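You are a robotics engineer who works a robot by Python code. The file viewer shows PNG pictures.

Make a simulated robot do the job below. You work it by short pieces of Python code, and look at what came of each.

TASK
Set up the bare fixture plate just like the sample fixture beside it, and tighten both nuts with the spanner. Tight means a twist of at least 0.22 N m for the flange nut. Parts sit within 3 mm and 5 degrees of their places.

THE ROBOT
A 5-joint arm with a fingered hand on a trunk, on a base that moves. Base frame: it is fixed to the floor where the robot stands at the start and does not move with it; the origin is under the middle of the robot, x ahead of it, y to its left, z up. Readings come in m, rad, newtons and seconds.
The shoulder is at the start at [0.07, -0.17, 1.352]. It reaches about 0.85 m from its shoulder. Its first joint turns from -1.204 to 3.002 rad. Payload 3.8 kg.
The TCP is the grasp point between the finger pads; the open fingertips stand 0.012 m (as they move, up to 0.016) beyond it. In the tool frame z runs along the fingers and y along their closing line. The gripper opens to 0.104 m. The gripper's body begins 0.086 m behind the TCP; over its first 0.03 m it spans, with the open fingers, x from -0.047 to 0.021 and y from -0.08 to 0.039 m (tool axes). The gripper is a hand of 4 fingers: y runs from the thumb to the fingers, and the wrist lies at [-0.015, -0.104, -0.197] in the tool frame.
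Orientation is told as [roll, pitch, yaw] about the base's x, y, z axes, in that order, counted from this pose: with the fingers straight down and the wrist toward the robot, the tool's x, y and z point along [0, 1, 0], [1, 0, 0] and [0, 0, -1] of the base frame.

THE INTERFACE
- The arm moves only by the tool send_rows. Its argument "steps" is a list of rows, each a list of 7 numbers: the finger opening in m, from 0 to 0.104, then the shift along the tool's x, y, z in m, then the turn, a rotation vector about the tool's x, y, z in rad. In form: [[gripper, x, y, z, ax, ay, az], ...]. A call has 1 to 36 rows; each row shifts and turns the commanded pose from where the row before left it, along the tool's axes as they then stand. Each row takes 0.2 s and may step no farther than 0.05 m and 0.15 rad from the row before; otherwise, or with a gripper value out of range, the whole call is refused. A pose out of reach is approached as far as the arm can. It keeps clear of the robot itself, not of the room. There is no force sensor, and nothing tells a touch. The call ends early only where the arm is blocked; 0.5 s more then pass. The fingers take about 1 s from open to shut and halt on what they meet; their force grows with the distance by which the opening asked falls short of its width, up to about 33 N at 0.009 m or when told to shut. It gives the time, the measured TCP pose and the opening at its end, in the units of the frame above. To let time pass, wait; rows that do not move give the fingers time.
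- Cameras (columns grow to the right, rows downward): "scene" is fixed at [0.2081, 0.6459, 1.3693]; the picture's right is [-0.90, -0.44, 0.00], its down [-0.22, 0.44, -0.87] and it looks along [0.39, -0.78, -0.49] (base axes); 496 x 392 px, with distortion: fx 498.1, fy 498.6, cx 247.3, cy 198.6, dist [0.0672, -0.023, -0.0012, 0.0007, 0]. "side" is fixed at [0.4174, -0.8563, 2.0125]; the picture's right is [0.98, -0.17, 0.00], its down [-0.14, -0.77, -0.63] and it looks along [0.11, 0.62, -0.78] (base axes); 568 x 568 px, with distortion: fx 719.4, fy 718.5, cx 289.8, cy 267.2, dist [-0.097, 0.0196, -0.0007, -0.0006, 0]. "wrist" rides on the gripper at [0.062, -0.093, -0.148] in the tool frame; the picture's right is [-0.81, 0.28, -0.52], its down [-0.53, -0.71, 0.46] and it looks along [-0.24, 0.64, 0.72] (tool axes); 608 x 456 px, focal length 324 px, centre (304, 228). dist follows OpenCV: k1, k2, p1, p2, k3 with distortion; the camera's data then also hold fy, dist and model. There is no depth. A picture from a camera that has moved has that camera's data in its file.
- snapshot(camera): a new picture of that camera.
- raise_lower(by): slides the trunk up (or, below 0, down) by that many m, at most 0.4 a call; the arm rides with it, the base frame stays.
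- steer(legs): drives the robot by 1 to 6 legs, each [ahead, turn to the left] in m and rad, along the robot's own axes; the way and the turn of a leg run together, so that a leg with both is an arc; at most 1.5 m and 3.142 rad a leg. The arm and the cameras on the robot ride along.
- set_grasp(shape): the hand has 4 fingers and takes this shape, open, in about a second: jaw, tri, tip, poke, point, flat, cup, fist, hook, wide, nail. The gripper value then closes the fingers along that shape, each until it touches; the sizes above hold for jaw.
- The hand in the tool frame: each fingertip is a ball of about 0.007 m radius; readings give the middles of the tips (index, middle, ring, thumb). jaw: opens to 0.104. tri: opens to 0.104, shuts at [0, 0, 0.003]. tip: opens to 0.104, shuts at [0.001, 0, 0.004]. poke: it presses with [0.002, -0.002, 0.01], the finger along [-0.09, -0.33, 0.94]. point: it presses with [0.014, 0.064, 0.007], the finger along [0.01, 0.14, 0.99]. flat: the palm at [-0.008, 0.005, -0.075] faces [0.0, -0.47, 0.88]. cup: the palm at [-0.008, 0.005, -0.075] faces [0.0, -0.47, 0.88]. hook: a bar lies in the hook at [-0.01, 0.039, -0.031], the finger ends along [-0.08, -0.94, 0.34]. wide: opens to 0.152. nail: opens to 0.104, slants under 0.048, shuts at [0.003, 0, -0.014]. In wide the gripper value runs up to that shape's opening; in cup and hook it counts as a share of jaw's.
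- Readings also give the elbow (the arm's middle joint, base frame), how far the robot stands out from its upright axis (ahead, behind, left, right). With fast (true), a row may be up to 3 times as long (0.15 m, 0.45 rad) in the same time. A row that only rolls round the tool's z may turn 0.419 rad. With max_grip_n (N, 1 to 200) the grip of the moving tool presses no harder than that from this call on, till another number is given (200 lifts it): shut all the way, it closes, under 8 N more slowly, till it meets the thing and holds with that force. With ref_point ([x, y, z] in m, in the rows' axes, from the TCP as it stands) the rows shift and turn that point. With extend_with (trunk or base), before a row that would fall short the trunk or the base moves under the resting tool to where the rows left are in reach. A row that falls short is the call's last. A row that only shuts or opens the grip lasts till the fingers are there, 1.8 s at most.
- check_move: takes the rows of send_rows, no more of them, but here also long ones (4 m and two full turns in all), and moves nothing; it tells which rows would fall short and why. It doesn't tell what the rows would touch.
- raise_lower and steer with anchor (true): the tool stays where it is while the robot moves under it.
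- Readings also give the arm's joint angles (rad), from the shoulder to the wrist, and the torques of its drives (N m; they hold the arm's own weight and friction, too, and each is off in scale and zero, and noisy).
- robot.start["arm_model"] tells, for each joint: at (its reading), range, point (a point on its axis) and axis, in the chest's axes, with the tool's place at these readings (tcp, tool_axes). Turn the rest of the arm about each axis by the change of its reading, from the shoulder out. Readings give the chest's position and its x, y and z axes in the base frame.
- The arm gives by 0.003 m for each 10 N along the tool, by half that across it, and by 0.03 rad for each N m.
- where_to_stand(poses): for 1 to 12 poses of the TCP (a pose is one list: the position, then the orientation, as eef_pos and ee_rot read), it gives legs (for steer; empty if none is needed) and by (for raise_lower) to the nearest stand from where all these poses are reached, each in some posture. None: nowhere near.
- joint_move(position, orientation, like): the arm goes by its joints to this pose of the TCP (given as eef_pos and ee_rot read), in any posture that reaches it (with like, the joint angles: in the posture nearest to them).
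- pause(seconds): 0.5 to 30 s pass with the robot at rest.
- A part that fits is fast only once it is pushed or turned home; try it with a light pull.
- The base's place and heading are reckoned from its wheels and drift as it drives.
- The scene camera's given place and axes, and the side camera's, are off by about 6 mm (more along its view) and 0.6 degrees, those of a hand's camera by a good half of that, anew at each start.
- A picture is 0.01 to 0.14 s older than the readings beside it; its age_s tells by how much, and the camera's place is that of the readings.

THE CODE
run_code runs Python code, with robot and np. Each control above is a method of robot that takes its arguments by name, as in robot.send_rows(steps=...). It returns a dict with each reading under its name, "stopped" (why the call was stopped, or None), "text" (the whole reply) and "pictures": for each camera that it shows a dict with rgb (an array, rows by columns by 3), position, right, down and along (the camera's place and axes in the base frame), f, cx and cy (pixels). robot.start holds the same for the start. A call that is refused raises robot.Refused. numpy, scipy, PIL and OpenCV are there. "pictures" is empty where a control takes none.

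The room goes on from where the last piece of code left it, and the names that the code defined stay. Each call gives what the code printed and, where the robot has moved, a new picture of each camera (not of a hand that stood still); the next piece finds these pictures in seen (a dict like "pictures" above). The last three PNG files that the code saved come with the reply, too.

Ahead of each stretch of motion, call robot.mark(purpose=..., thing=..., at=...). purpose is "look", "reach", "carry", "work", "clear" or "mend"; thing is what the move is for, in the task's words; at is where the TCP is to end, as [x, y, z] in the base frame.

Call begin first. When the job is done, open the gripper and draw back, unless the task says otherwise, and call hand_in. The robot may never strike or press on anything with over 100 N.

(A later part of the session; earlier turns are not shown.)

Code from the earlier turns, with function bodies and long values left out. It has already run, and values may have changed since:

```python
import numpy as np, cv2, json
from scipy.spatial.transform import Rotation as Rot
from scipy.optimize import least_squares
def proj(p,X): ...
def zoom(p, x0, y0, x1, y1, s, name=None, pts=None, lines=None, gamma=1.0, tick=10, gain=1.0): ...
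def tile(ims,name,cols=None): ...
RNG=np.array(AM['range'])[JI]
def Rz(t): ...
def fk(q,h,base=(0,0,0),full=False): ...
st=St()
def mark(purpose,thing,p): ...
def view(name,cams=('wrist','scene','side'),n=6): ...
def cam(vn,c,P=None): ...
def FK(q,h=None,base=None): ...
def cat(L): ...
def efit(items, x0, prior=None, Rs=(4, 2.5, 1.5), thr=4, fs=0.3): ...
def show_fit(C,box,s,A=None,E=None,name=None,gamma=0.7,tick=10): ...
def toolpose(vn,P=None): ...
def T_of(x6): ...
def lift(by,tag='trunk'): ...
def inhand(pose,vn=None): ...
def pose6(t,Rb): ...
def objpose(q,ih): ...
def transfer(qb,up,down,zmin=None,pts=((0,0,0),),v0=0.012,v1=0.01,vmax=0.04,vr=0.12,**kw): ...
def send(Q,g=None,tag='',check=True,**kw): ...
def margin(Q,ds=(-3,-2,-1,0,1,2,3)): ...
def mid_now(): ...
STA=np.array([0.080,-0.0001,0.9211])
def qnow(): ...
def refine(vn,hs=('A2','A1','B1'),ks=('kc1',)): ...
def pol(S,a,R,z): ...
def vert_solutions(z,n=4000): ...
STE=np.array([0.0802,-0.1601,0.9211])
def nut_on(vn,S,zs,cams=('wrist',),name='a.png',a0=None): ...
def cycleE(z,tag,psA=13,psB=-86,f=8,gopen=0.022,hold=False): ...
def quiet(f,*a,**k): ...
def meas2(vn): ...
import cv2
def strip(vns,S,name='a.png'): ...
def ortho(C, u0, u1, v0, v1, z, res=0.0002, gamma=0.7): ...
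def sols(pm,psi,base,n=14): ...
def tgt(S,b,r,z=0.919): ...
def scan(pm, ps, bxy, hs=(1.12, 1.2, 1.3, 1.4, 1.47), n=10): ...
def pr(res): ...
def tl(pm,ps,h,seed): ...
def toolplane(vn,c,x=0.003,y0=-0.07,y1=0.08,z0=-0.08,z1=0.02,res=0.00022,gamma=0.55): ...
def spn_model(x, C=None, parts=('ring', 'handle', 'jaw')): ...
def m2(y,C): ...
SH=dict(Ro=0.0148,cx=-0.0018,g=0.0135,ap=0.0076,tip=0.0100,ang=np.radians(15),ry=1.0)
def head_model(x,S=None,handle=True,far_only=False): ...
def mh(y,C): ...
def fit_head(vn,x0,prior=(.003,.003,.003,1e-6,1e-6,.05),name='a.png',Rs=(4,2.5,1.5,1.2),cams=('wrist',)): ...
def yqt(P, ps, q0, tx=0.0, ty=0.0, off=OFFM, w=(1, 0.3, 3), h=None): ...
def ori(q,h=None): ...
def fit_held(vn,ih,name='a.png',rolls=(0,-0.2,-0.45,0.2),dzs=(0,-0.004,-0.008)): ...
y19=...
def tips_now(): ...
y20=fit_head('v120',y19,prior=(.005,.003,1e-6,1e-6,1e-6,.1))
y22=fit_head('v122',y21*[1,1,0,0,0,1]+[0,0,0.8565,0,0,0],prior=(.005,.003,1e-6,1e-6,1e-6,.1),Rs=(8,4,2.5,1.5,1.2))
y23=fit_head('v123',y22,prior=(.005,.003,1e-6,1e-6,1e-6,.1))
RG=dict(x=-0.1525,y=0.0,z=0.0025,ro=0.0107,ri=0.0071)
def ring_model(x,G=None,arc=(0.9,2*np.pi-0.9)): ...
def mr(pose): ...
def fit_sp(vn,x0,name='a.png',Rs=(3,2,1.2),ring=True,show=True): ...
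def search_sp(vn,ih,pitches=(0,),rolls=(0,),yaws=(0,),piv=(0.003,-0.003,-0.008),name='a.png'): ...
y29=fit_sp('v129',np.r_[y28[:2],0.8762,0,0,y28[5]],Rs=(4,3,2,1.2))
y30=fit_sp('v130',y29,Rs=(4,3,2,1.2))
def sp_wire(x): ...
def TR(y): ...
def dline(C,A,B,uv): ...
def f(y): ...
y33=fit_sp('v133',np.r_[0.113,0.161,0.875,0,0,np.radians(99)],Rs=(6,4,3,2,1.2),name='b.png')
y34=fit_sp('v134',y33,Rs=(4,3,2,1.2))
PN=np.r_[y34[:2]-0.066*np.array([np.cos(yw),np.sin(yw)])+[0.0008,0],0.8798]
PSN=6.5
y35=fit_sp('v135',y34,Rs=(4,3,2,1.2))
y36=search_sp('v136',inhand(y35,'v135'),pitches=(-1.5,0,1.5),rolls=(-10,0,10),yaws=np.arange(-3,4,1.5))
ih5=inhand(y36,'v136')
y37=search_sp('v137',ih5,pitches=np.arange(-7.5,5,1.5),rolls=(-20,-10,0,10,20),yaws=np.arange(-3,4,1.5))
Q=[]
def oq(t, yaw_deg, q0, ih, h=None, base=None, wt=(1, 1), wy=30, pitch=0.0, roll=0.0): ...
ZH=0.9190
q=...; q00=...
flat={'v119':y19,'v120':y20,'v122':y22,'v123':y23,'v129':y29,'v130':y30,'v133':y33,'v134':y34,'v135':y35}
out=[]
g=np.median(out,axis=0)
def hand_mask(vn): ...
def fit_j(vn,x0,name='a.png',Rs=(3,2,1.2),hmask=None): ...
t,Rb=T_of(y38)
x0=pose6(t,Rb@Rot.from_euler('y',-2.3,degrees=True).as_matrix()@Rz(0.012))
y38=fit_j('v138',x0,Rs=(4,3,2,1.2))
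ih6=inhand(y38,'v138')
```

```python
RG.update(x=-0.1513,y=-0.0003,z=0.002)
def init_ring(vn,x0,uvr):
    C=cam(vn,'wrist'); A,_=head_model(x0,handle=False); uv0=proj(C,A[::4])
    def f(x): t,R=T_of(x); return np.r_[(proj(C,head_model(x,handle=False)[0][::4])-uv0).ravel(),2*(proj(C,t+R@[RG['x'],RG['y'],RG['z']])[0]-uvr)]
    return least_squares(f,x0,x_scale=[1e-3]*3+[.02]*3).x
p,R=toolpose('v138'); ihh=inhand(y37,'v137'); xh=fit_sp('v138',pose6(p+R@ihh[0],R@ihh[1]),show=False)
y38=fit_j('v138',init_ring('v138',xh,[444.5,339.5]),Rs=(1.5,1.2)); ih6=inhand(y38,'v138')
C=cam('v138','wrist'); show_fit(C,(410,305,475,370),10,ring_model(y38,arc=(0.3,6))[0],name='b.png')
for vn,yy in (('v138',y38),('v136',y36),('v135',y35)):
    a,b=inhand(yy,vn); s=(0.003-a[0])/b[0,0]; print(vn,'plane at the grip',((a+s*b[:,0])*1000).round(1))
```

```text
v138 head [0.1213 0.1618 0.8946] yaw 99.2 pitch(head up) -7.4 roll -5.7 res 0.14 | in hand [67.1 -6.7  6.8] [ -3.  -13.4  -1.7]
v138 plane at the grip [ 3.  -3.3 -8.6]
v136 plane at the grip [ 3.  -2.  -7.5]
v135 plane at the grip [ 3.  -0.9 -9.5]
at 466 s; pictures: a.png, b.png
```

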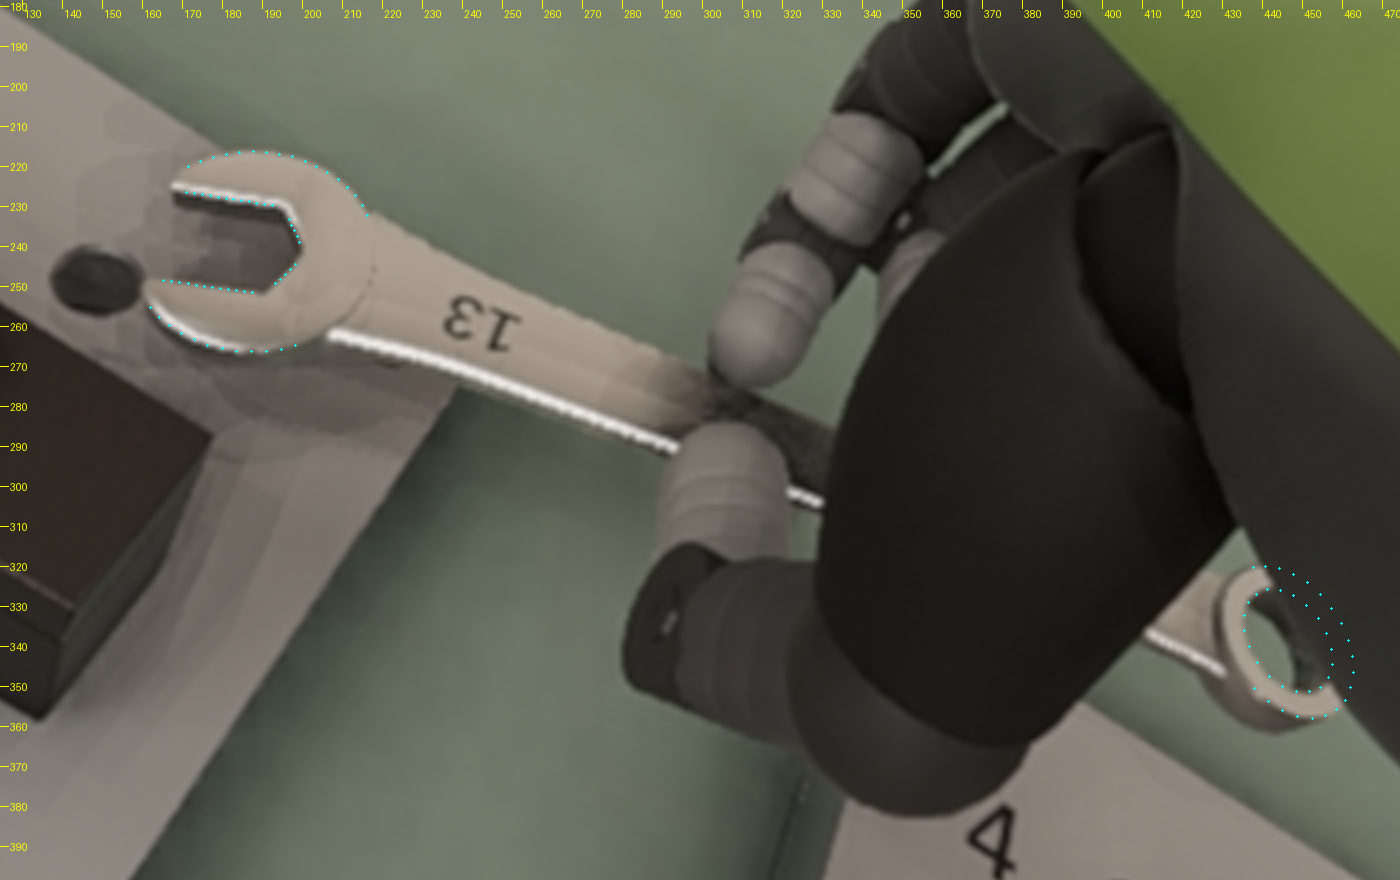

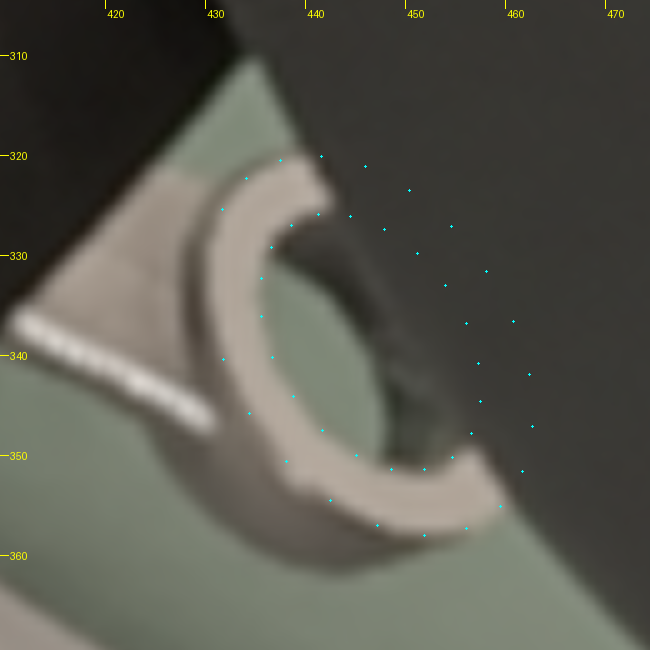

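```python
def jaw_t(S,hd,back,z,lat=0.0):
    a=np.radians(hd+15); return np.r_[S[:2]-back*np.array([np.cos(a),np.sin(a)])+lat*np.array([-np.sin(a),np.cos(a)]),z]
HDE=122.0
for h in (1.42,1.43,1.44,1.45):
    q=[-0.85,1.15,1.45,0.05,1.55]; o=[]
    for back,hd in ((0.022,HDE),(0.011,HDE),(0,HDE),(0,HDE-10),(0,HDE-20),(0,HDE-30)):
        q,t=oq(jaw_t(STE,HDE,back,ZH),hd,q,ih6,h); o.append(t)
    print(h,o)
HE=1.435
qb,t=oq(jaw_t(STE,HDE,0.024,ZH+0.014),HDE,[-0.85,1.15,1.45,0.05,1.55],ih6,HE); print(qb,t)
h0=st.h; st.h=HE
try:
    Q=transfer(qb,0,0.025,zmin=0.965,v0=0.02,v1=0.01,vmax=0.035,vr=0.09); print(len(Q))
    for q in Q[::2]:
        x=objpose(q,ih6); t,Rb=T_of(x); print(q.round(2),FK(q)[0].round(3),'head',x[:3].round(3),'yaw %.0f pitch %.0f roll %.0f'%(np.degrees(x[5]),np.degrees(np.arcsin(Rb[2,0])),np.degrees(np.arcsin(Rb[2,1]))),'ring z %.3f'%(t+Rb@[-0.16,0,0])[2],'elbow',fk(q,HE,st.base,True)[2][2].round(2))
finally: st.h=h0
```

```text
1.42 [[1.2, 1.3, 0.0], [1.6, 2.0, 0.0], [2.0, 2.5, 0.0], [4.2, 7.4, 0.0], [5.6, 12.1, 0.0], [6.5, 16.4, 0.0]]
1.43 [[-0.5, -0.7, -0.0], [-0.1, -0.1, -0.0], [0.2, 0.4, 0.0], [1.8, 4.9, 0.0], [0.9, 8.8, 0.0], [-4.5, 8.6, -0.0]]
1.44 [[-1.8, -2.7, -0.0], [-1.3, -2.2, -0.0], [-1.0, -1.7, -0.0], [0.7, 2.5, 0.0], [-0.3, 5.7, 0.0], [-2.7, 6.0, -0.0]]
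1.45 [[-2.8, -4.5, -0.0], [-2.3, -4.0, -0.0], [-2.0, -3.6, -0.0], [0.1, 0.5, 0.0], [-0.2, 3.7, 0.0], [-1.6, 4.7, 0.0]]
[-0.9346  1.2649  1.392   0.1517  1.7306] [0.9, 1.0, 0.0]
20
[ 0.1   0.48  1.97 -1.47  0.92] [0.139 0.088 1.055] head [0.124 0.154 1.056] yaw 99 pitch -7 roll -8 ring z 1.074 elbow [-0.12 -0.19  1.14]
[-0.08  0.61  1.98 -1.21  1.06] [0.149 0.056 1.037] head [0.132 0.122 1.04 ] yaw 101 pitch -4 roll -14 ring z 1.052 elbow [-0.12 -0.26  1.15]
[-0.24  0.75  1.95 -0.96  1.2 ] [0.156 0.025 1.021] head [0.134 0.088 1.026] yaw 105 pitch -3 roll -18 ring z 1.034 elbow [-0.11 -0.31  1.19]
[-0.39  0.9   1.89 -0.71  1.35] [ 0.162 -0.007  1.007] head [0.133 0.054 1.013] yaw 110 pitch -2 roll -19 ring z 1.018 elbow [-0.1  -0.35  1.23]
[-0.53  1.06  1.8  -0.45  1.49] [ 0.166 -0.041  0.995] head [0.131 0.016 1.003] yaw 117 pitch -0 roll -18 ring z 1.004 elbow [-0.08 -0.37  1.28]
[-0.67  1.21  1.69 -0.2   1.62] [ 0.167 -0.079  0.985] head [ 0.127 -0.025  0.995] yaw 122 pitch 1 roll -14 ring z 0.991 elbow [-0.06 -0.38  1.32]
[-0.8   1.34  1.55  0.05  1.74] [ 0.163 -0.123  0.976] head [ 0.12  -0.073  0.989] yaw 127 pitch 4 roll -7 ring z 0.979 elbow [-0.04 -0.38  1.36]
[-0.94  1.41  1.4   0.28  1.84] [ 0.151 -0.183  0.963] head [ 0.108 -0.133  0.979] yaw 129 pitch 6 roll 1 ring z 0.963 elbow [-0.03 -0.37  1.38]
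[-1.01  1.4   1.34  0.35  1.87] [ 0.138 -0.224  0.95 ] head [ 0.098 -0.172  0.967] yaw 127 pitch 6 roll 5 ring z 0.949 elbow [-0.04 -0.38  1.38]
[-0.95  1.29  1.39  0.18  1.76] [ 0.136 -0.232  0.927] head [ 0.098 -0.177  0.938] yaw 123 pitch 2 roll 2 ring z 0.934 elbow [-0.06 -0.39  1.36]
at 466 s; pictures: none, as the robot has not moved
```

```python
mark('carry','spanner',FK(qb,HE)[0])
lift(HE+0.002-st.h)
qb,t=oq(jaw_t(STE,HDE,0.024,ZH+0.012),HDE,qb,ih6); print(t)
Q=transfer(qb,0,0.02,zmin=0.965,v0=0.02,v1=0.01,vmax=0.033,vr=0.085); margin(Q)
send(Q,0,tag='to the E3 nut',max_grip_n=5); view('v139'); print(st.r['fingertips'],ori(qnow()))
p,R=toolpose('v139'); y39=fit_j('v139',pose6(p+R@ih6[0],R@ih6[1]))
```

```text
[trunk] t=468.8 stop=None eef=[0.5195, 0.3614, 1.06] open=0.0058 dq=[ 0.0037  0.0006 -0.0003 -0.0029 -0.0028] chest=[0.0171, 0.0056, 1.4357] odo=[0.0198, 0.0046, 1.198]
[-0.89, 0.05]
sync: reported-projected [-0.1 -0.2  0.1  0.4  0.   0.2] projected-read [-0.6  1.  -0.6  2.2 -0.6  0.2]
[0.4, 0.5, 0.0]
margin  -3:NO -2:NO -1:ok 0:ok 1:ok 2:ok 3:NO
[to the E3 nut] t=472.4 stop=None eef=[0.6194, 0.0823, 0.9575] open=0.0056 dq=[-0.0352  0.147   0.007   0.117   0.1069] chest=[0.0169, 0.0039, 1.4373] odo=[0.0198, 0.0046, 1.198]
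time: 472.4
eef_pos: [0.6194, 0.0823, 0.9575]
ee_rot: [0.309, 0.081, 0.918]
opening: 0.0056
shape: nail
fingertips: [[0.003, 0.0087, -0.013], [-0.0097, -0.0034, -0.0579], [-0.0252, -0.0051, -0.064], [0.0018, -0.014, -0.0155]]
joint angles: [-0.96, 1.398, 0.0, 1.4, 0.0, 0.258, 1.817]
joint torques: [1.77, 9.25, -0.28, -0.62, 0.07, 0.24, 0.08]
elbow: [0.499, -0.1405, 1.3772]
out of reach, approached as far as the arm can: row 16 (row 16: the arm can't take that pose from this posture; short by 0.009 m and 0.017 rad)
joints allow a turn about the tool's z of: [0.0, 0.0]
trunk travel left (down, up): [-0.89, 0.05]
robot x, y, heading: [0.0198, 0.0046, 1.198]
stands out: [0.345, 0.272, 0.309, 0.626]
chest position: [0.0169, 0.0039, 1.4373]
chest axes: [[0.3643, 0.9313, 0.0003], [-0.9313, 0.3643, 0.0006], [0.0004, -0.0005, 1.0]]
   reached-planned mm [11.1 33.5 34.7]
sync: reported-projected [-0.3  0.2  0.6 -0.3 -0.2 -0.2] projected-read [ 3.9  0.2  2.  -3.3 -0.4  0.8]
Traceback (most recent call last):
  File "code252", line 5, in <module>
    send(Q,0,tag='to the E3 nut',max_grip_n=5); view('v139'); print(st.r['fingertips'],ori(qnow()))
    ~~~~^^^^^^^^^^^^^^^^^^^^^^^^^^^^^^^^^^^^^^
  File "code82", line 17, in send
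    sync(); raise RuntimeError('fell short')
            ^^^^^^^^^^^^^^^^^^^^^^^^^^^^^^^^
RuntimeError: fell short
at 472 s; pictures: scene, wrist, side
```

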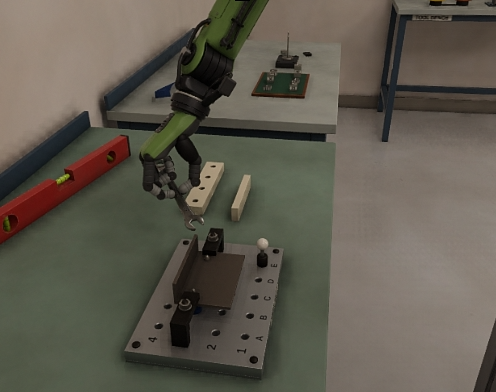

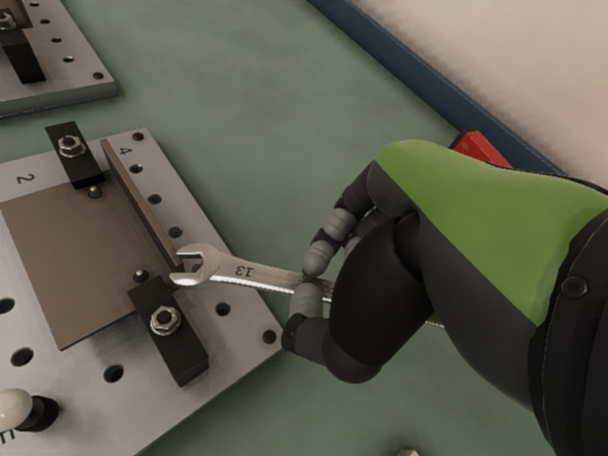

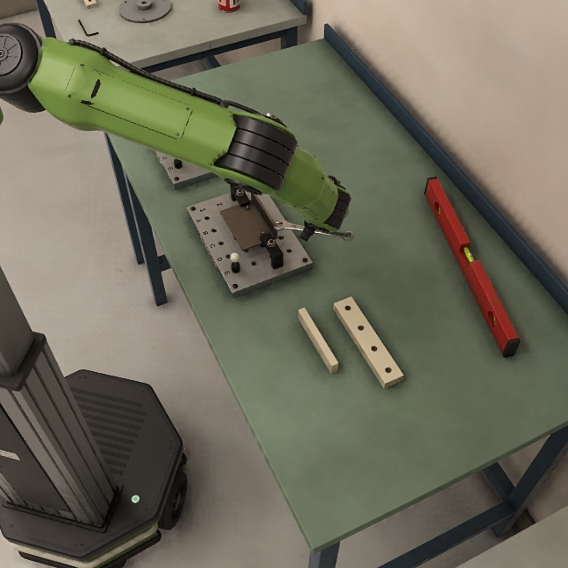

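```python
view('v139'); print(ori(qnow()),mid_now())
y39=search_sp('v139',ih6,pitches=np.arange(-21,3,1.5),rolls=(-10,0,10,20),yaws=np.arange(-9,7,1.5)); ih7=inhand(y39,'v139')
W=sp_wire(y39)
def fixed_show(vn,W,name='b.png'):
    ims=[]
    for c,s in (('scene',7),('side',6)):
        C=cam(vn,c); u,w=proj(C,W).mean(0).astype(int); hw=int(350/s); ims.append(show_fit(C,(u-hw,w-hw,u+hw,w+hw),s,W,gamma=.6))
    tile(ims,name)
fixed_show('v139',W)
```

```text
('yaw 35.2 tilt', array([ 4.7, 17.6]), 'thumb-index dz 1.6') (array([ 0.1467, -0.2008,  0.9705]), array([[ 0.1554, -0.1935,  0.9686],
       [ 0.1381, -0.208 ,  0.9724]]))
v139 head [ 0.104  -0.1507  0.9497] yaw 128.5 pitch(head up) -15.3 roll 7.1 res 0.15 | in hand [58.4 -6.9 25.8] [ -2.8 -31.3   2.9]
at 472 s; pictures: a.png, b.png
```

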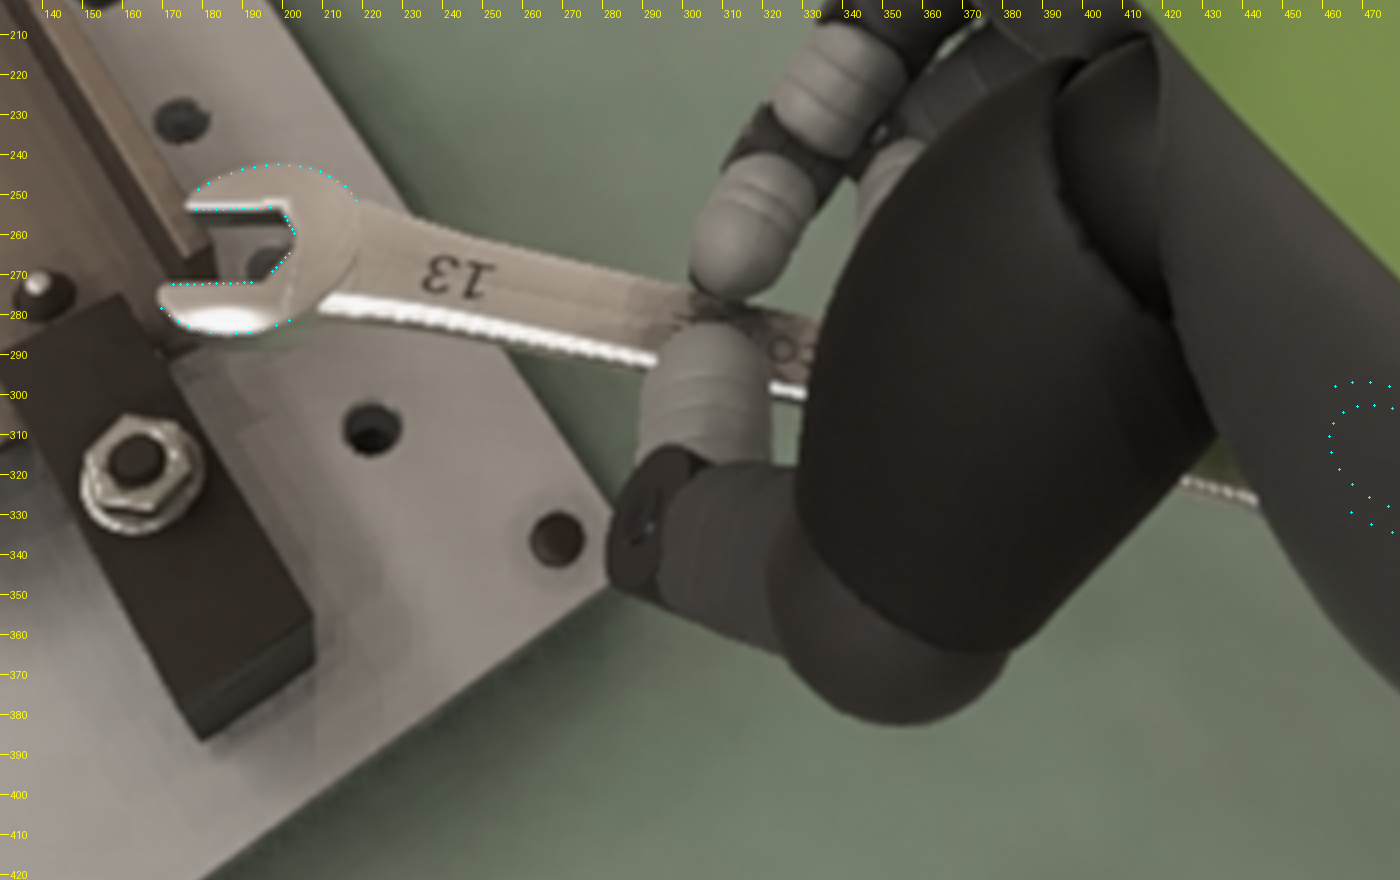

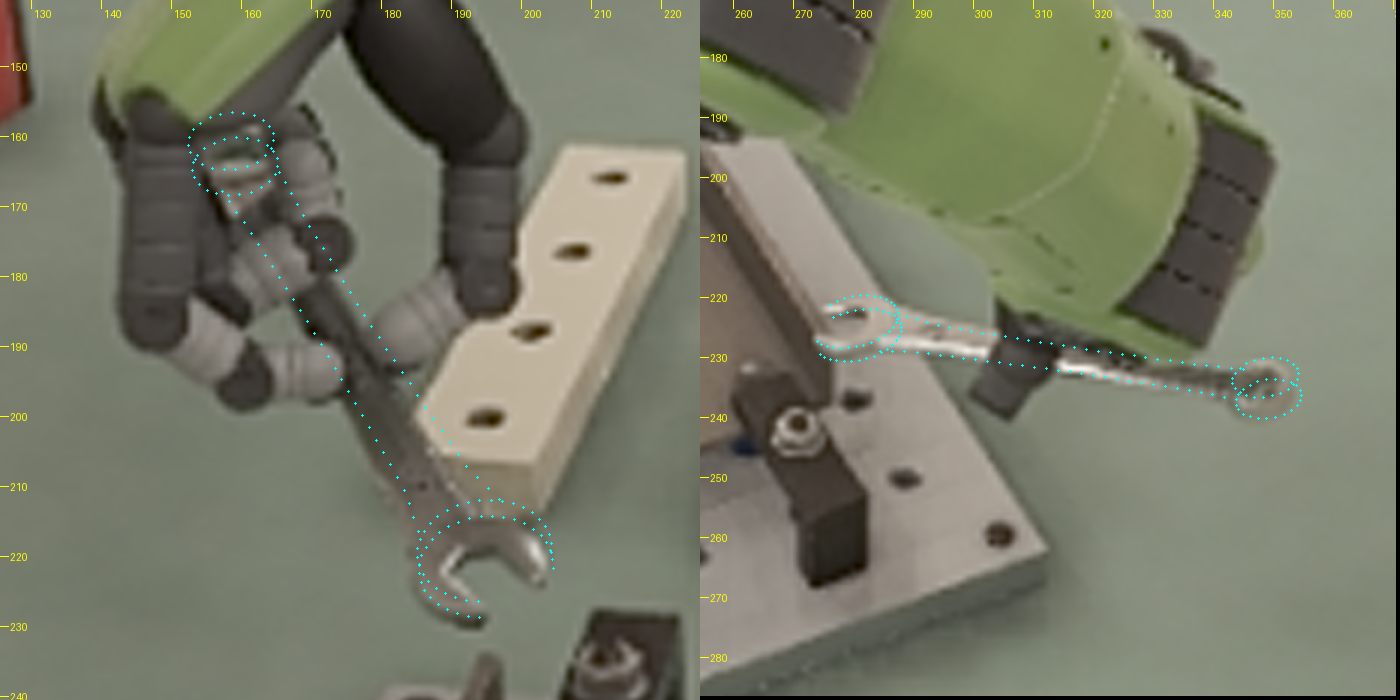

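```python
refine('v139',hs=('E4','D4','C4','B4','A4','E2','D1','C1'),ks=('kc3','kc2'))
def scene_head(x,C):
    # silhouette of the head for a far camera: top face on the far side, bottom face on the near side
    A,T=head_model(x,handle=False); t,R=T_of(x); loc=(A-t)@R; n=np.cross(T,R[:,2]); 
    a=SH['ang']; cen=np.array([np.cos(a),np.sin(a),0])*SH['cx']; outer=np.linalg.norm(loc-cen,axis=1)>0.0135
    rad=(loc-cen)@R.T; n*=np.sign((n*rad).sum(1))[:,None]*np.where(outer,1,-1)[:,None]
    facing=(n*(C['position']-A)).sum(1)>0
    return A-np.where(facing,0.0055,0)[:,None]*R[:,2],T
def fit3(vn,x0,cams=('scene','side'),name='a.png',Rs=(3,2,1.5,1.2),hmask=None,pri=(.004,.004,.004,.15,.15,.1)):
    C=cam(vn,'wrist'); its=[(C,lambda x,C:head_model(x,handle=False),hmask)]
    if 'scene' in cams: its.append((cam(vn,'scene'),scene_head,None))
    if 'side' in cams: its.append((cam(vn,'side'),lambda x,C:ring_model(x,arc=(0.9,2*np.pi-0.9)),None))
    y=efit(its,x0,list(pri),Rs=Rs,thr=3); t,Rb=T_of(y); i2=inhand(y,vn)
    print(vn,'head',y[:3].round(4),'yaw %.1f pitch(head up) %.1f roll %.1f res %.2f'%(np.degrees(y[5]),np.degrees(np.arcsin(Rb[2,0])),np.degrees(np.arcsin(Rb[2,1])),efit.res),'| in hand',(i2[0]*1000).round(1),np.degrees([i2[1][1,0],np.arcsin(-i2[1][2,0]),-i2[1][2,1]]).round(1))
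    ims=[]
    for C,m,_ in its:
        A=m(y,C)[0]; uv=proj(C,A); u,w=uv.mean(0).astype(int); hw=int(np.ptp(uv,axis=0).max()*0.9)+4; ims.append(show_fit(C,(u-hw,w-hw,u+hw,w+hw),max(2,int(240/hw)),A,gamma=.7))
    tile(ims,name); return y
p,R=toolpose('v139'); x0=fit_sp('v139',pose6(p+R@ih7[0],R@ih7[1]),name='b.png')
y39=fit3('v139',x0); xE=nut_on('v139',STE,[0.9185],cams=('wrist','scene'),name='c.png')
```

```text
{'E4': ((0.21, -0.4), True), 'D4': ((0.04, -0.23), False), 'C4': ((0.12, -0.01), True), 'B4': ((-0.07, -0.02), True), 'A4': ((-0.08, -0.12), True), 'E2': ((-0.02, -0.37), True), 'D1': ((-0.24, -0.26), True), 'kc3': ((-0.21, -0.29), True), 'kc2': ((-0.72, -0.42), True)}
D [-0.0001  0.0003 -0.0002  0.0001 -0.0009 -0.0012]
v139 head [ 0.104  -0.1505  0.9496] yaw 128.4 pitch(head up) -15.3 roll 7.1 res 0.15 | in hand [58.4 -7.  25.7] [ -2.8 -31.3   3. ]
v139 head [ 0.1046 -0.1493  0.9471] yaw 125.6 pitch(head up) -17.0 roll 4.5 res 0.20 | in hand [58.2 -5.7 28.2] [  0.2 -34.7  -0.2]
v139 nut top 0.9180 flats 47.7 res 0.22 n 94
at 472 s; pictures: b.png, a.png, c.png
```

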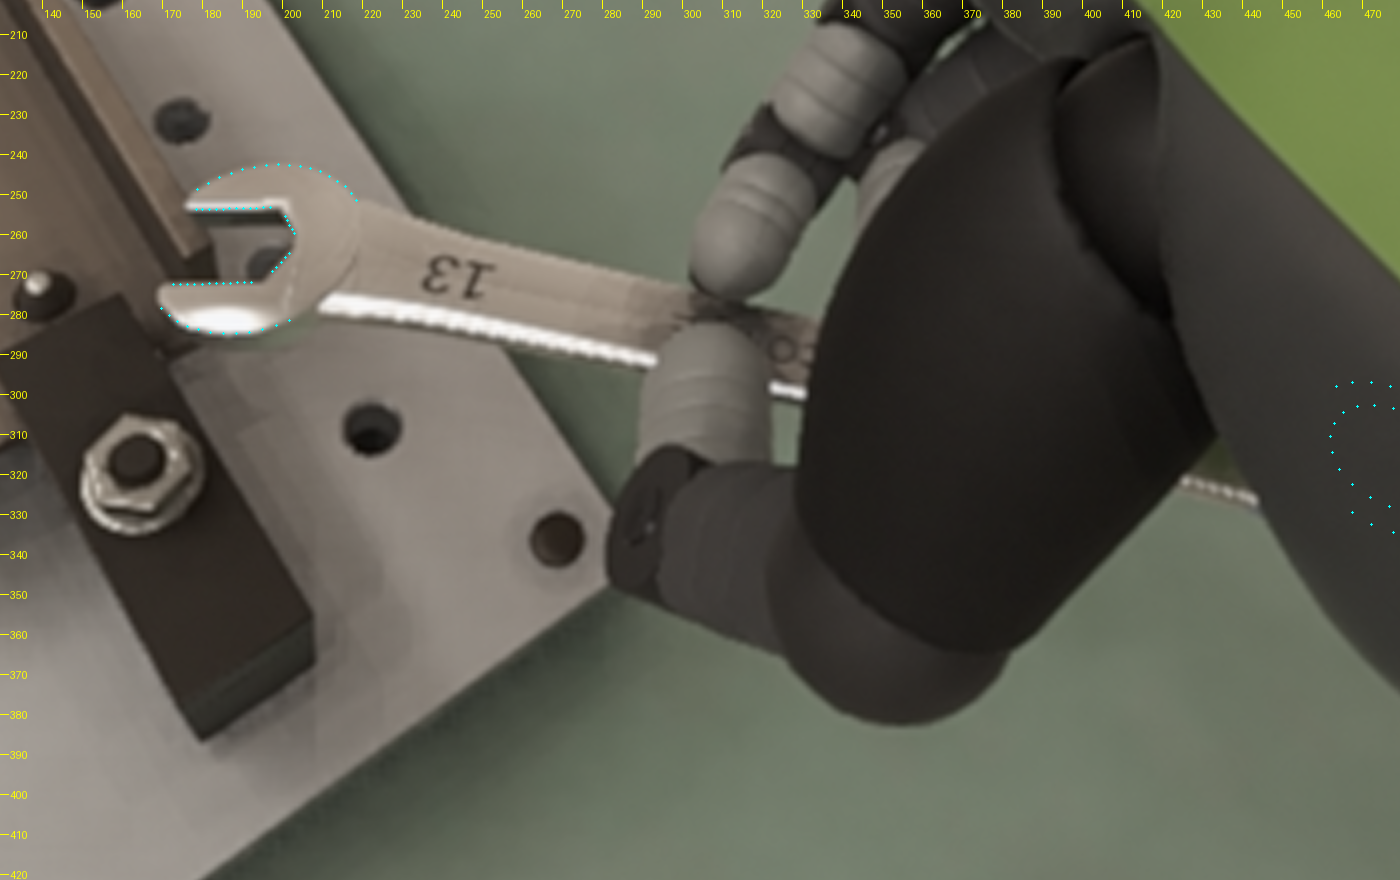

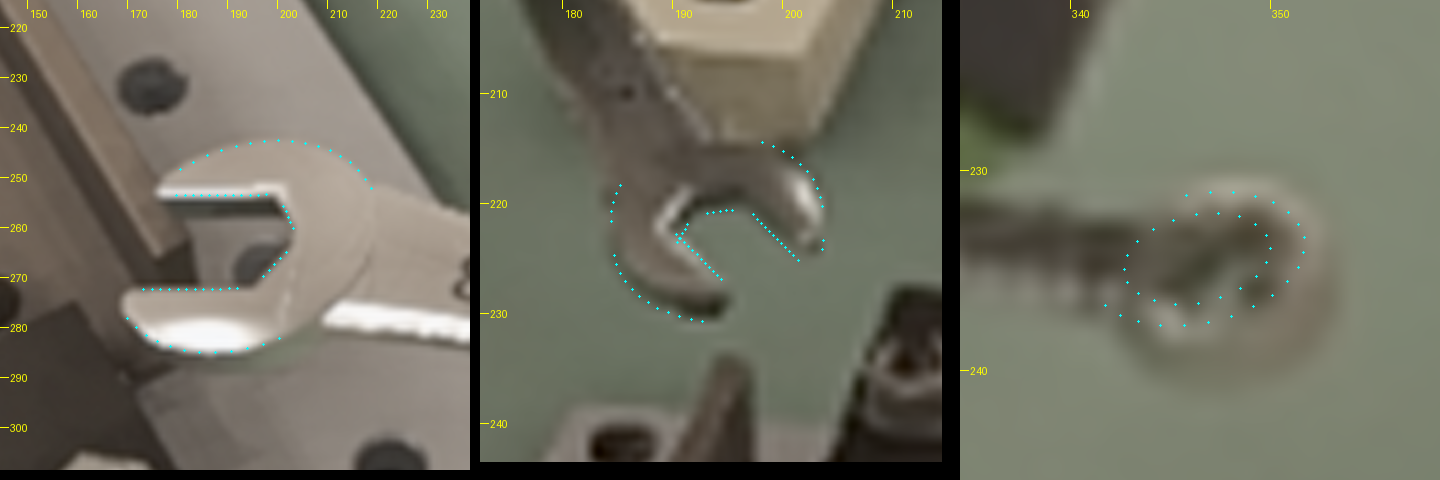

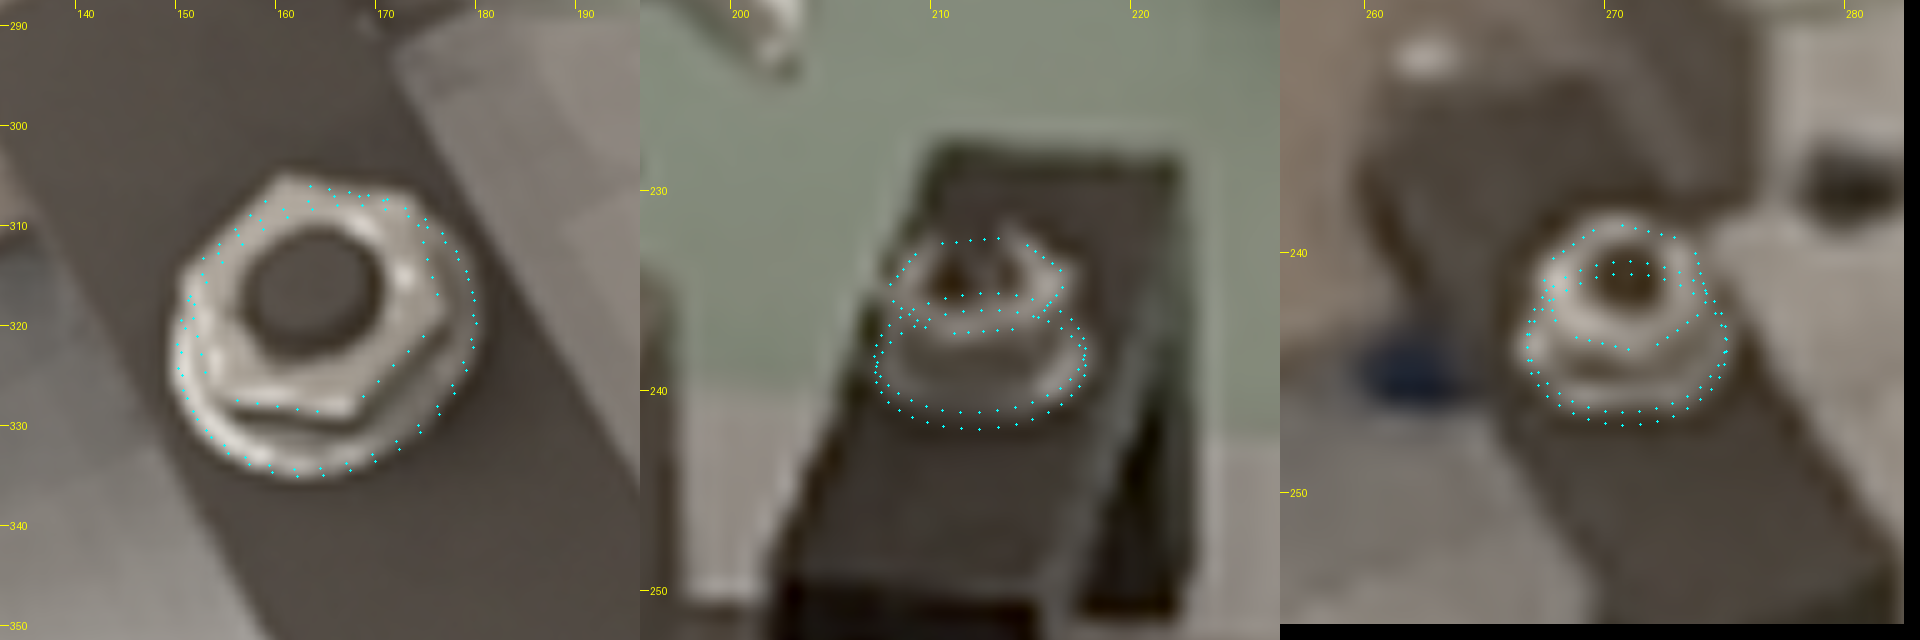

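```python
ih7=inhand(y39,'v139'); HDE=122.7
for name,S,hds,hs,seed in (('E',STE,(122.7,112,102,92),(1.40,1.437,1.46,1.485),st.q),('A',STA,(185,175,165,155),(1.14,1.17,1.2,1.23,1.26,1.3),[-0.85,2.0,1.4,0.9,1.8])):
  for pit in (-15,-8,0):
    print(name,'pitch',pit)
    for h in hs:
        q=seed; o=[]
        for hd in hds:
            q1,t=oq(np.r_[S[:2],ZH],hd,q,ih7,h,pitch=pit); o.append(t); q=q1 if t else seed
            if hd==hds[0]: q00=q1
        print('  ',h,o,q00.round(2))
zoom(cam('v139','scene'),135,145,215,235,12,'a.png',gamma=.45)
```

```text
E pitch -15
   1.4 [[10.3, 4.6, 0.0], [16.7, 11.9, 0.0], [21.4, 20.6, 0.0], [24.5, 30.3, 0.1]] [-0.92  1.27  1.29  0.5   1.86]
   1.437 [[0.4, 0.3, 0.0], [5.4, 7.0, 0.0], [6.9, 14.4, 0.0], [6.9, 21.0, 0.0]] [-0.89  1.2   1.37  0.28  1.67]
   1.46 [[-4.7, -3.3, -0.0], [1.1, 2.0, 0.0], [0.9, 8.4, 0.0], [-3.7, 10.8, 0.0]] [-0.83  1.12  1.38  0.19  1.5 ]
   1.485 [[-10.6, -5.7, -0.0], [-1.5, -2.8, -0.0], [0.4, 3.2, 0.0], [-1.7, 7.1, 0.0]] [-0.78  1.04  1.4   0.09  1.34]
E pitch -8
   1.4 [[4.3, 2.1, 0.0], [11.3, 8.7, 0.0], [16.0, 17.5, 0.0], [19.1, 27.1, 0.0]] [-0.88  1.23  1.26  0.54  1.82]
   1.437 [[-4.5, -2.2, -0.0], [2.7, 3.1, 0.0], [5.5, 11.1, 0.0], [4.4, 19.1, 0.0]] [-0.85  1.15  1.32  0.36  1.62]
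   1.46 [[-9.7, -4.9, -0.0], [-0.9, -1.2, -0.0], [2.1, 6.1, 0.0], [-0.2, 12.6, 0.0]] [-0.81  1.09  1.34  0.26  1.48]
   1.485 [[-15.6, -6.8, -0.0], [-4.0, -5.4, -0.0], [0.5, 1.4, 0.0], [-0.3, 7.9, 0.0]] [-0.76  1.01  1.36  0.16  1.33]
E pitch 0
   1.4 [[-4.0, 2.3, -0.0], [5.8, 4.8, 0.0], [11.0, 13.6, 0.0], [14.2, 23.4, 0.0]] [-0.89  1.23  1.26  0.53  1.82]
   1.437 [[-11.4, -3.4, -0.0], [-1.0, -1.0, -0.0], [4.1, 6.8, 0.0], [5.1, 16.0, 0.0]] [-0.83  1.13  1.29  0.4   1.61]
   1.46 [[-16.1, -6.1, -0.0], [-4.4, -4.8, -0.0], [1.4, 2.6, 0.0], [2.1, 11.3, 0.0]] [-0.79  1.06  1.3   0.32  1.47]
   1.485 [[-20.1, -9.3, -0.0], [-7.6, -8.4, -0.0], [-0.9, -1.6, -0.0], [1.3, 6.8, 0.0]] [-0.72  0.97  1.27  0.28  1.32]
A pitch -15
   1.14 [[2.8, -1.3, 0.0], [8.7, -3.0, 0.0], [16.5, -3.8, 0.0], [26.4, -3.1, 0.0]] [-0.74  2.1   1.36  1.07  1.77]
   1.17 [[0.3, -0.2, 0.0], [5.7, -2.0, 0.0], [12.7, -3.1, 0.0], [21.7, -2.8, 0.0]] [-0.78  2.1   1.39  0.97  1.72]
   1.2 [[-2.6, 1.3, -0.0], [2.2, -0.8, 0.0], [8.6, -2.2, 0.0], [16.7, -2.3, 0.0]] [-0.82  2.1   1.44  0.86  1.68]
   1.23 [[-6.0, 3.1, -0.0], [-1.7, 0.7, -0.0], [4.0, -1.1, 0.0], [11.4, -1.7, 0.0]] [-0.86  2.11  1.48  0.74  1.64]
   1.26 [[-9.8, 5.6, -0.0], [-6.2, 2.7, -0.0], [-1.1, 0.3, -0.0], [5.5, -0.9, 0.0]] [-0.91  2.13  1.54  0.6   1.61]
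   1.3 [[-14.9, 11.4, -0.0], [-12.9, 7.5, -0.0], [-9.3, 3.8, -0.0], [-3.9, 0.9, -0.0]] [-0.99  2.19  1.6   0.39  1.63]
A pitch -8
   1.14 [[-2.9, 1.3, -0.0], [2.5, -0.8, 0.0], [10.0, -1.8, 0.0], [19.7, -1.0, 0.0]] [-0.77  2.13  1.34  1.08  1.8 ]
   1.17 [[-5.4, 2.5, -0.0], [-0.5, 0.2, -0.0], [6.2, -1.2, 0.0], [15.0, -1.1, 0.0]] [-0.81  2.13  1.38  0.98  1.76]
   1.2 [[-8.3, 4.0, -0.0], [-4.0, 1.4, -0.0], [2.1, -0.4, 0.0], [10.0, -0.9, 0.0]] [-0.85  2.14  1.42  0.88  1.72]
   1.23 [[-11.6, 6.0, -0.0], [-7.9, 2.9, -0.0], [-2.5, 0.6, -0.0], [4.6, -0.5, 0.0]] [-0.89  2.15  1.46  0.76  1.69]
   1.26 [[-15.2, 8.8, -0.0], [-12.3, 5.1, -0.0], [-7.7, 2.1, -0.0], [-1.3, 0.2, -0.0]] [-0.94  2.18  1.51  0.62  1.67]
   1.3 [[-20.6, 13.4, -0.0], [-18.2, 10.7, -0.0], [-15.4, 6.2, -0.0], [-10.6, 2.3, -0.0]] [-1.02  2.23  1.57  0.42  1.67]
A pitch 0
   1.14 [[-10.3, 3.1, -0.0], [-4.9, 1.3, -0.0], [2.3, -0.3, 0.0], [11.8, 0.2, 0.0]] [-0.78  2.15  1.33  1.09  1.82]
   1.17 [[-12.2, 5.5, -0.0], [-7.9, 2.3, -0.0], [-1.5, 0.2, -0.0], [7.0, -0.0, 0.0]] [-0.84  2.17  1.35  1.    1.8 ]
   1.2 [[-15.1, 7.1, -0.0], [-11.4, 3.5, -0.0], [-5.7, 0.9, -0.0], [2.0, -0.1, 0.0]] [-0.88  2.18  1.39  0.9   1.76]
   1.23 [[-18.1, 9.3, -0.0], [-15.2, 5.3, -0.0], [-10.3, 2.0, -0.0], [-3.3, 0.2, -0.0]] [-0.93  2.2   1.43  0.78  1.74]
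   1.26 [[-21.3, 12.5, -0.0], [-19.4, 7.9, -0.0], [-15.4, 3.7, -0.0], [-9.3, 0.8, -0.0]] [-0.99  2.24  1.46  0.66  1.73]
   1.3 [[-26.7, 16.3, -0.0], [-24.4, 14.3, -0.0], [-22.6, 9.0, -0.0], [-18.5, 3.5, -0.0]] [-1.06  2.29  1.53  0.47  1.72]
at 472 s; pictures: a.png
```

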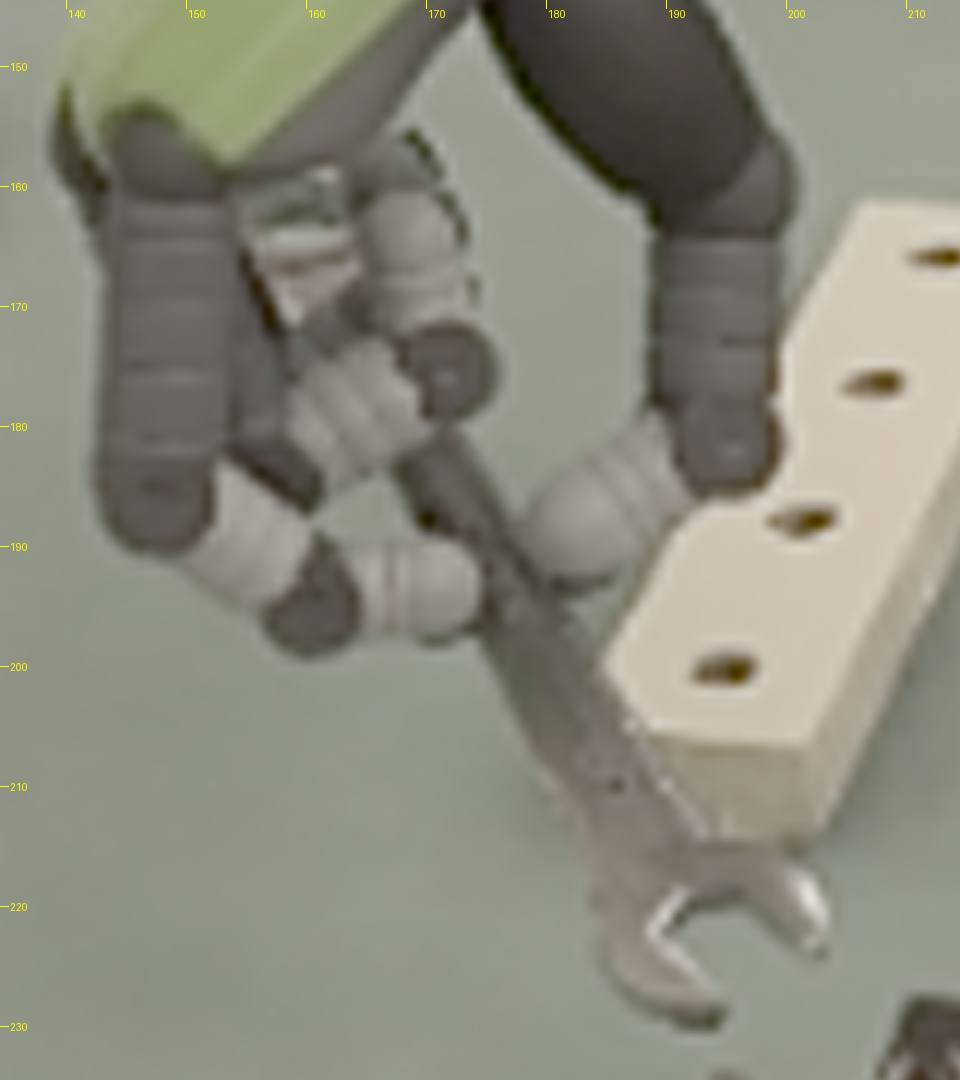

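```python
def jq(t,jd,q0,ih,pitch,h=None,wt=(1,3),wy=30):
    # jaw centre (top face) at t, jaw direction jd, pitch about the jaw's own cross axis
    Rj=Rz(np.radians(jd))@Rot.from_euler('y',-pitch,degrees=True).as_matrix(); J=Rz(np.radians(15))
    def e(q): p,R=FK(q,h); return p+R@ih[0]-t,Rot.from_matrix(Rj.T@R@ih[1]@J).as_rotvec()
    def f(q): a,b=e(q); return np.r_[a*3000,b*[wt[1],wt[0],wy]]
    q=least_squares(f,np.clip(q0,RNG[:,0]+.021,RNG[:,1]-.021),bounds=(RNG[:,0]+.02,RNG[:,1]-.02),xtol=1e-10,ftol=1e-10,max_nfev=80).x; a,b=e(q); assert np.linalg.norm(a)<3e-4
    return q
def jaw_state(x,S,jd):
    t,R=T_of(x); Rj=R@Rz(np.radians(15)); a=np.radians(jd); ex=np.array([np.cos(a),np.sin(a),0]); ey=np.array([-np.sin(a),np.cos(a),0]); d=t-np.r_[S[:2],0]
    tp=[t+Rj@[0.0102,s*0.00665,-0.0057] for s in (1,-1)]; tm=t+Rj@[0.0102,0,-0.004]-np.r_[S[:2],0]; c=t+Rj@[0,0,-0.004]-np.r_[S[:2],0]
    return 'back %.1f lat(centre) %.1f lat(tips) %.1f | yaw err %.1f pitch %.1f roll %.1f | tip bottoms %.1f %.1f centre bottom %.1f'%(-c@ex*1000,c@ey*1000,tm@ey*1000,(np.degrees(np.arctan2(Rj[1,0],Rj[0,0]))-jd+180)%360-180,np.degrees(np.arcsin(Rj[2,0])),np.degrees(np.arcsin(Rj[2,1])),tp[0][2]*1000,tp[1][2]*1000,(t+Rj@[0,0,-0.0057])[2]*1000)
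JE=137.7
def jt(S,jd,back,z,lat=0.): return jaw_t(S,jd-15,back,z,lat)
print(jaw_state(y39,STE,JE))
t0=objpose(st.q,ih7)[:3]; t1=jt(STE,JE,0.024,0.9275,0.0005); print(t0,t1)
Q=[];q=st.q
for s,sz in ((0.1,0.03),(0.28,0.1),(0.5,0.25),(0.72,0.48),(0.9,0.72),(1,0.9),(1,1)):
    q=jq(np.r_[t0[:2]+(t1[:2]-t0[:2])*s,t0[2]+(t1[2]-t0[2])*sz],140.5+(JE-140.5)*s,q,ih7,-15+2*s,wt=(1,1+2*s)); Q.append(q); print(q.round(3),jaw_state(objpose(q,ih7),STE,JE))
print(st.q); margin(Q)
```

```text
back 11.9 lat(centre) -23.8 lat(tips) -23.1 | yaw err 4.1 pitch -15.2 roll 8.7 | tip bottoms 940.0 938.0 centre bottom 941.6
[ 0.1069 -0.1465  0.9491] [ 0.0976 -0.1766  0.9275]
[-0.839  1.243  1.29   0.419  1.69 ] back 12.8 lat(centre) -25.1 lat(tips) -24.7 | yaw err 2.5 pitch -12.0 roll 0.4 | tip bottoms 940.8 940.7 centre bottom 942.9
[-0.837  1.229  1.27   0.443  1.69 ] back 15.1 lat(centre) -20.0 lat(tips) -19.7 | yaw err 2.0 pitch -11.4 roll 0.2 | tip bottoms 939.3 939.3 centre bottom 941.3
[-0.836  1.211  1.25   0.462  1.685] back 18.1 lat(centre) -13.7 lat(tips) -13.5 | yaw err 1.4 pitch -10.9 roll 0.1 | tip bottoms 936.2 936.1 centre bottom 938.1
[-0.833  1.192  1.233  0.47   1.673] back 21.0 lat(centre) -7.5 lat(tips) -7.3 | yaw err 0.8 pitch -11.0 roll 0.1 | tip bottoms 931.2 931.2 centre bottom 933.1
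[-0.831  1.175  1.222  0.471  1.658] back 23.4 lat(centre) -2.3 lat(tips) -2.3 | yaw err 0.3 pitch -11.4 roll 0.1 | tip bottoms 925.9 925.9 centre bottom 928.0
[-0.829  1.164  1.217  0.466  1.645] back 24.8 lat(centre) 0.5 lat(tips) 0.5 | yaw err 0.0 pitch -11.8 roll 0.0 | tip bottoms 922.0 922.0 centre bottom 924.1
[-0.827  1.16   1.222  0.455  1.635] back 24.9 lat(centre) 0.5 lat(tips) 0.5 | yaw err 0.0 pitch -12.4 roll 0.0 | tip bottoms 919.7 919.7 centre bottom 921.9
[-0.9586  1.4071  1.4051  0.2505  1.8235]
margin  -3:ok -2:ok -1:ok 0:ok 1:ok 2:ok 3:ok
at 472 s; pictures: scene, wrist, side
```

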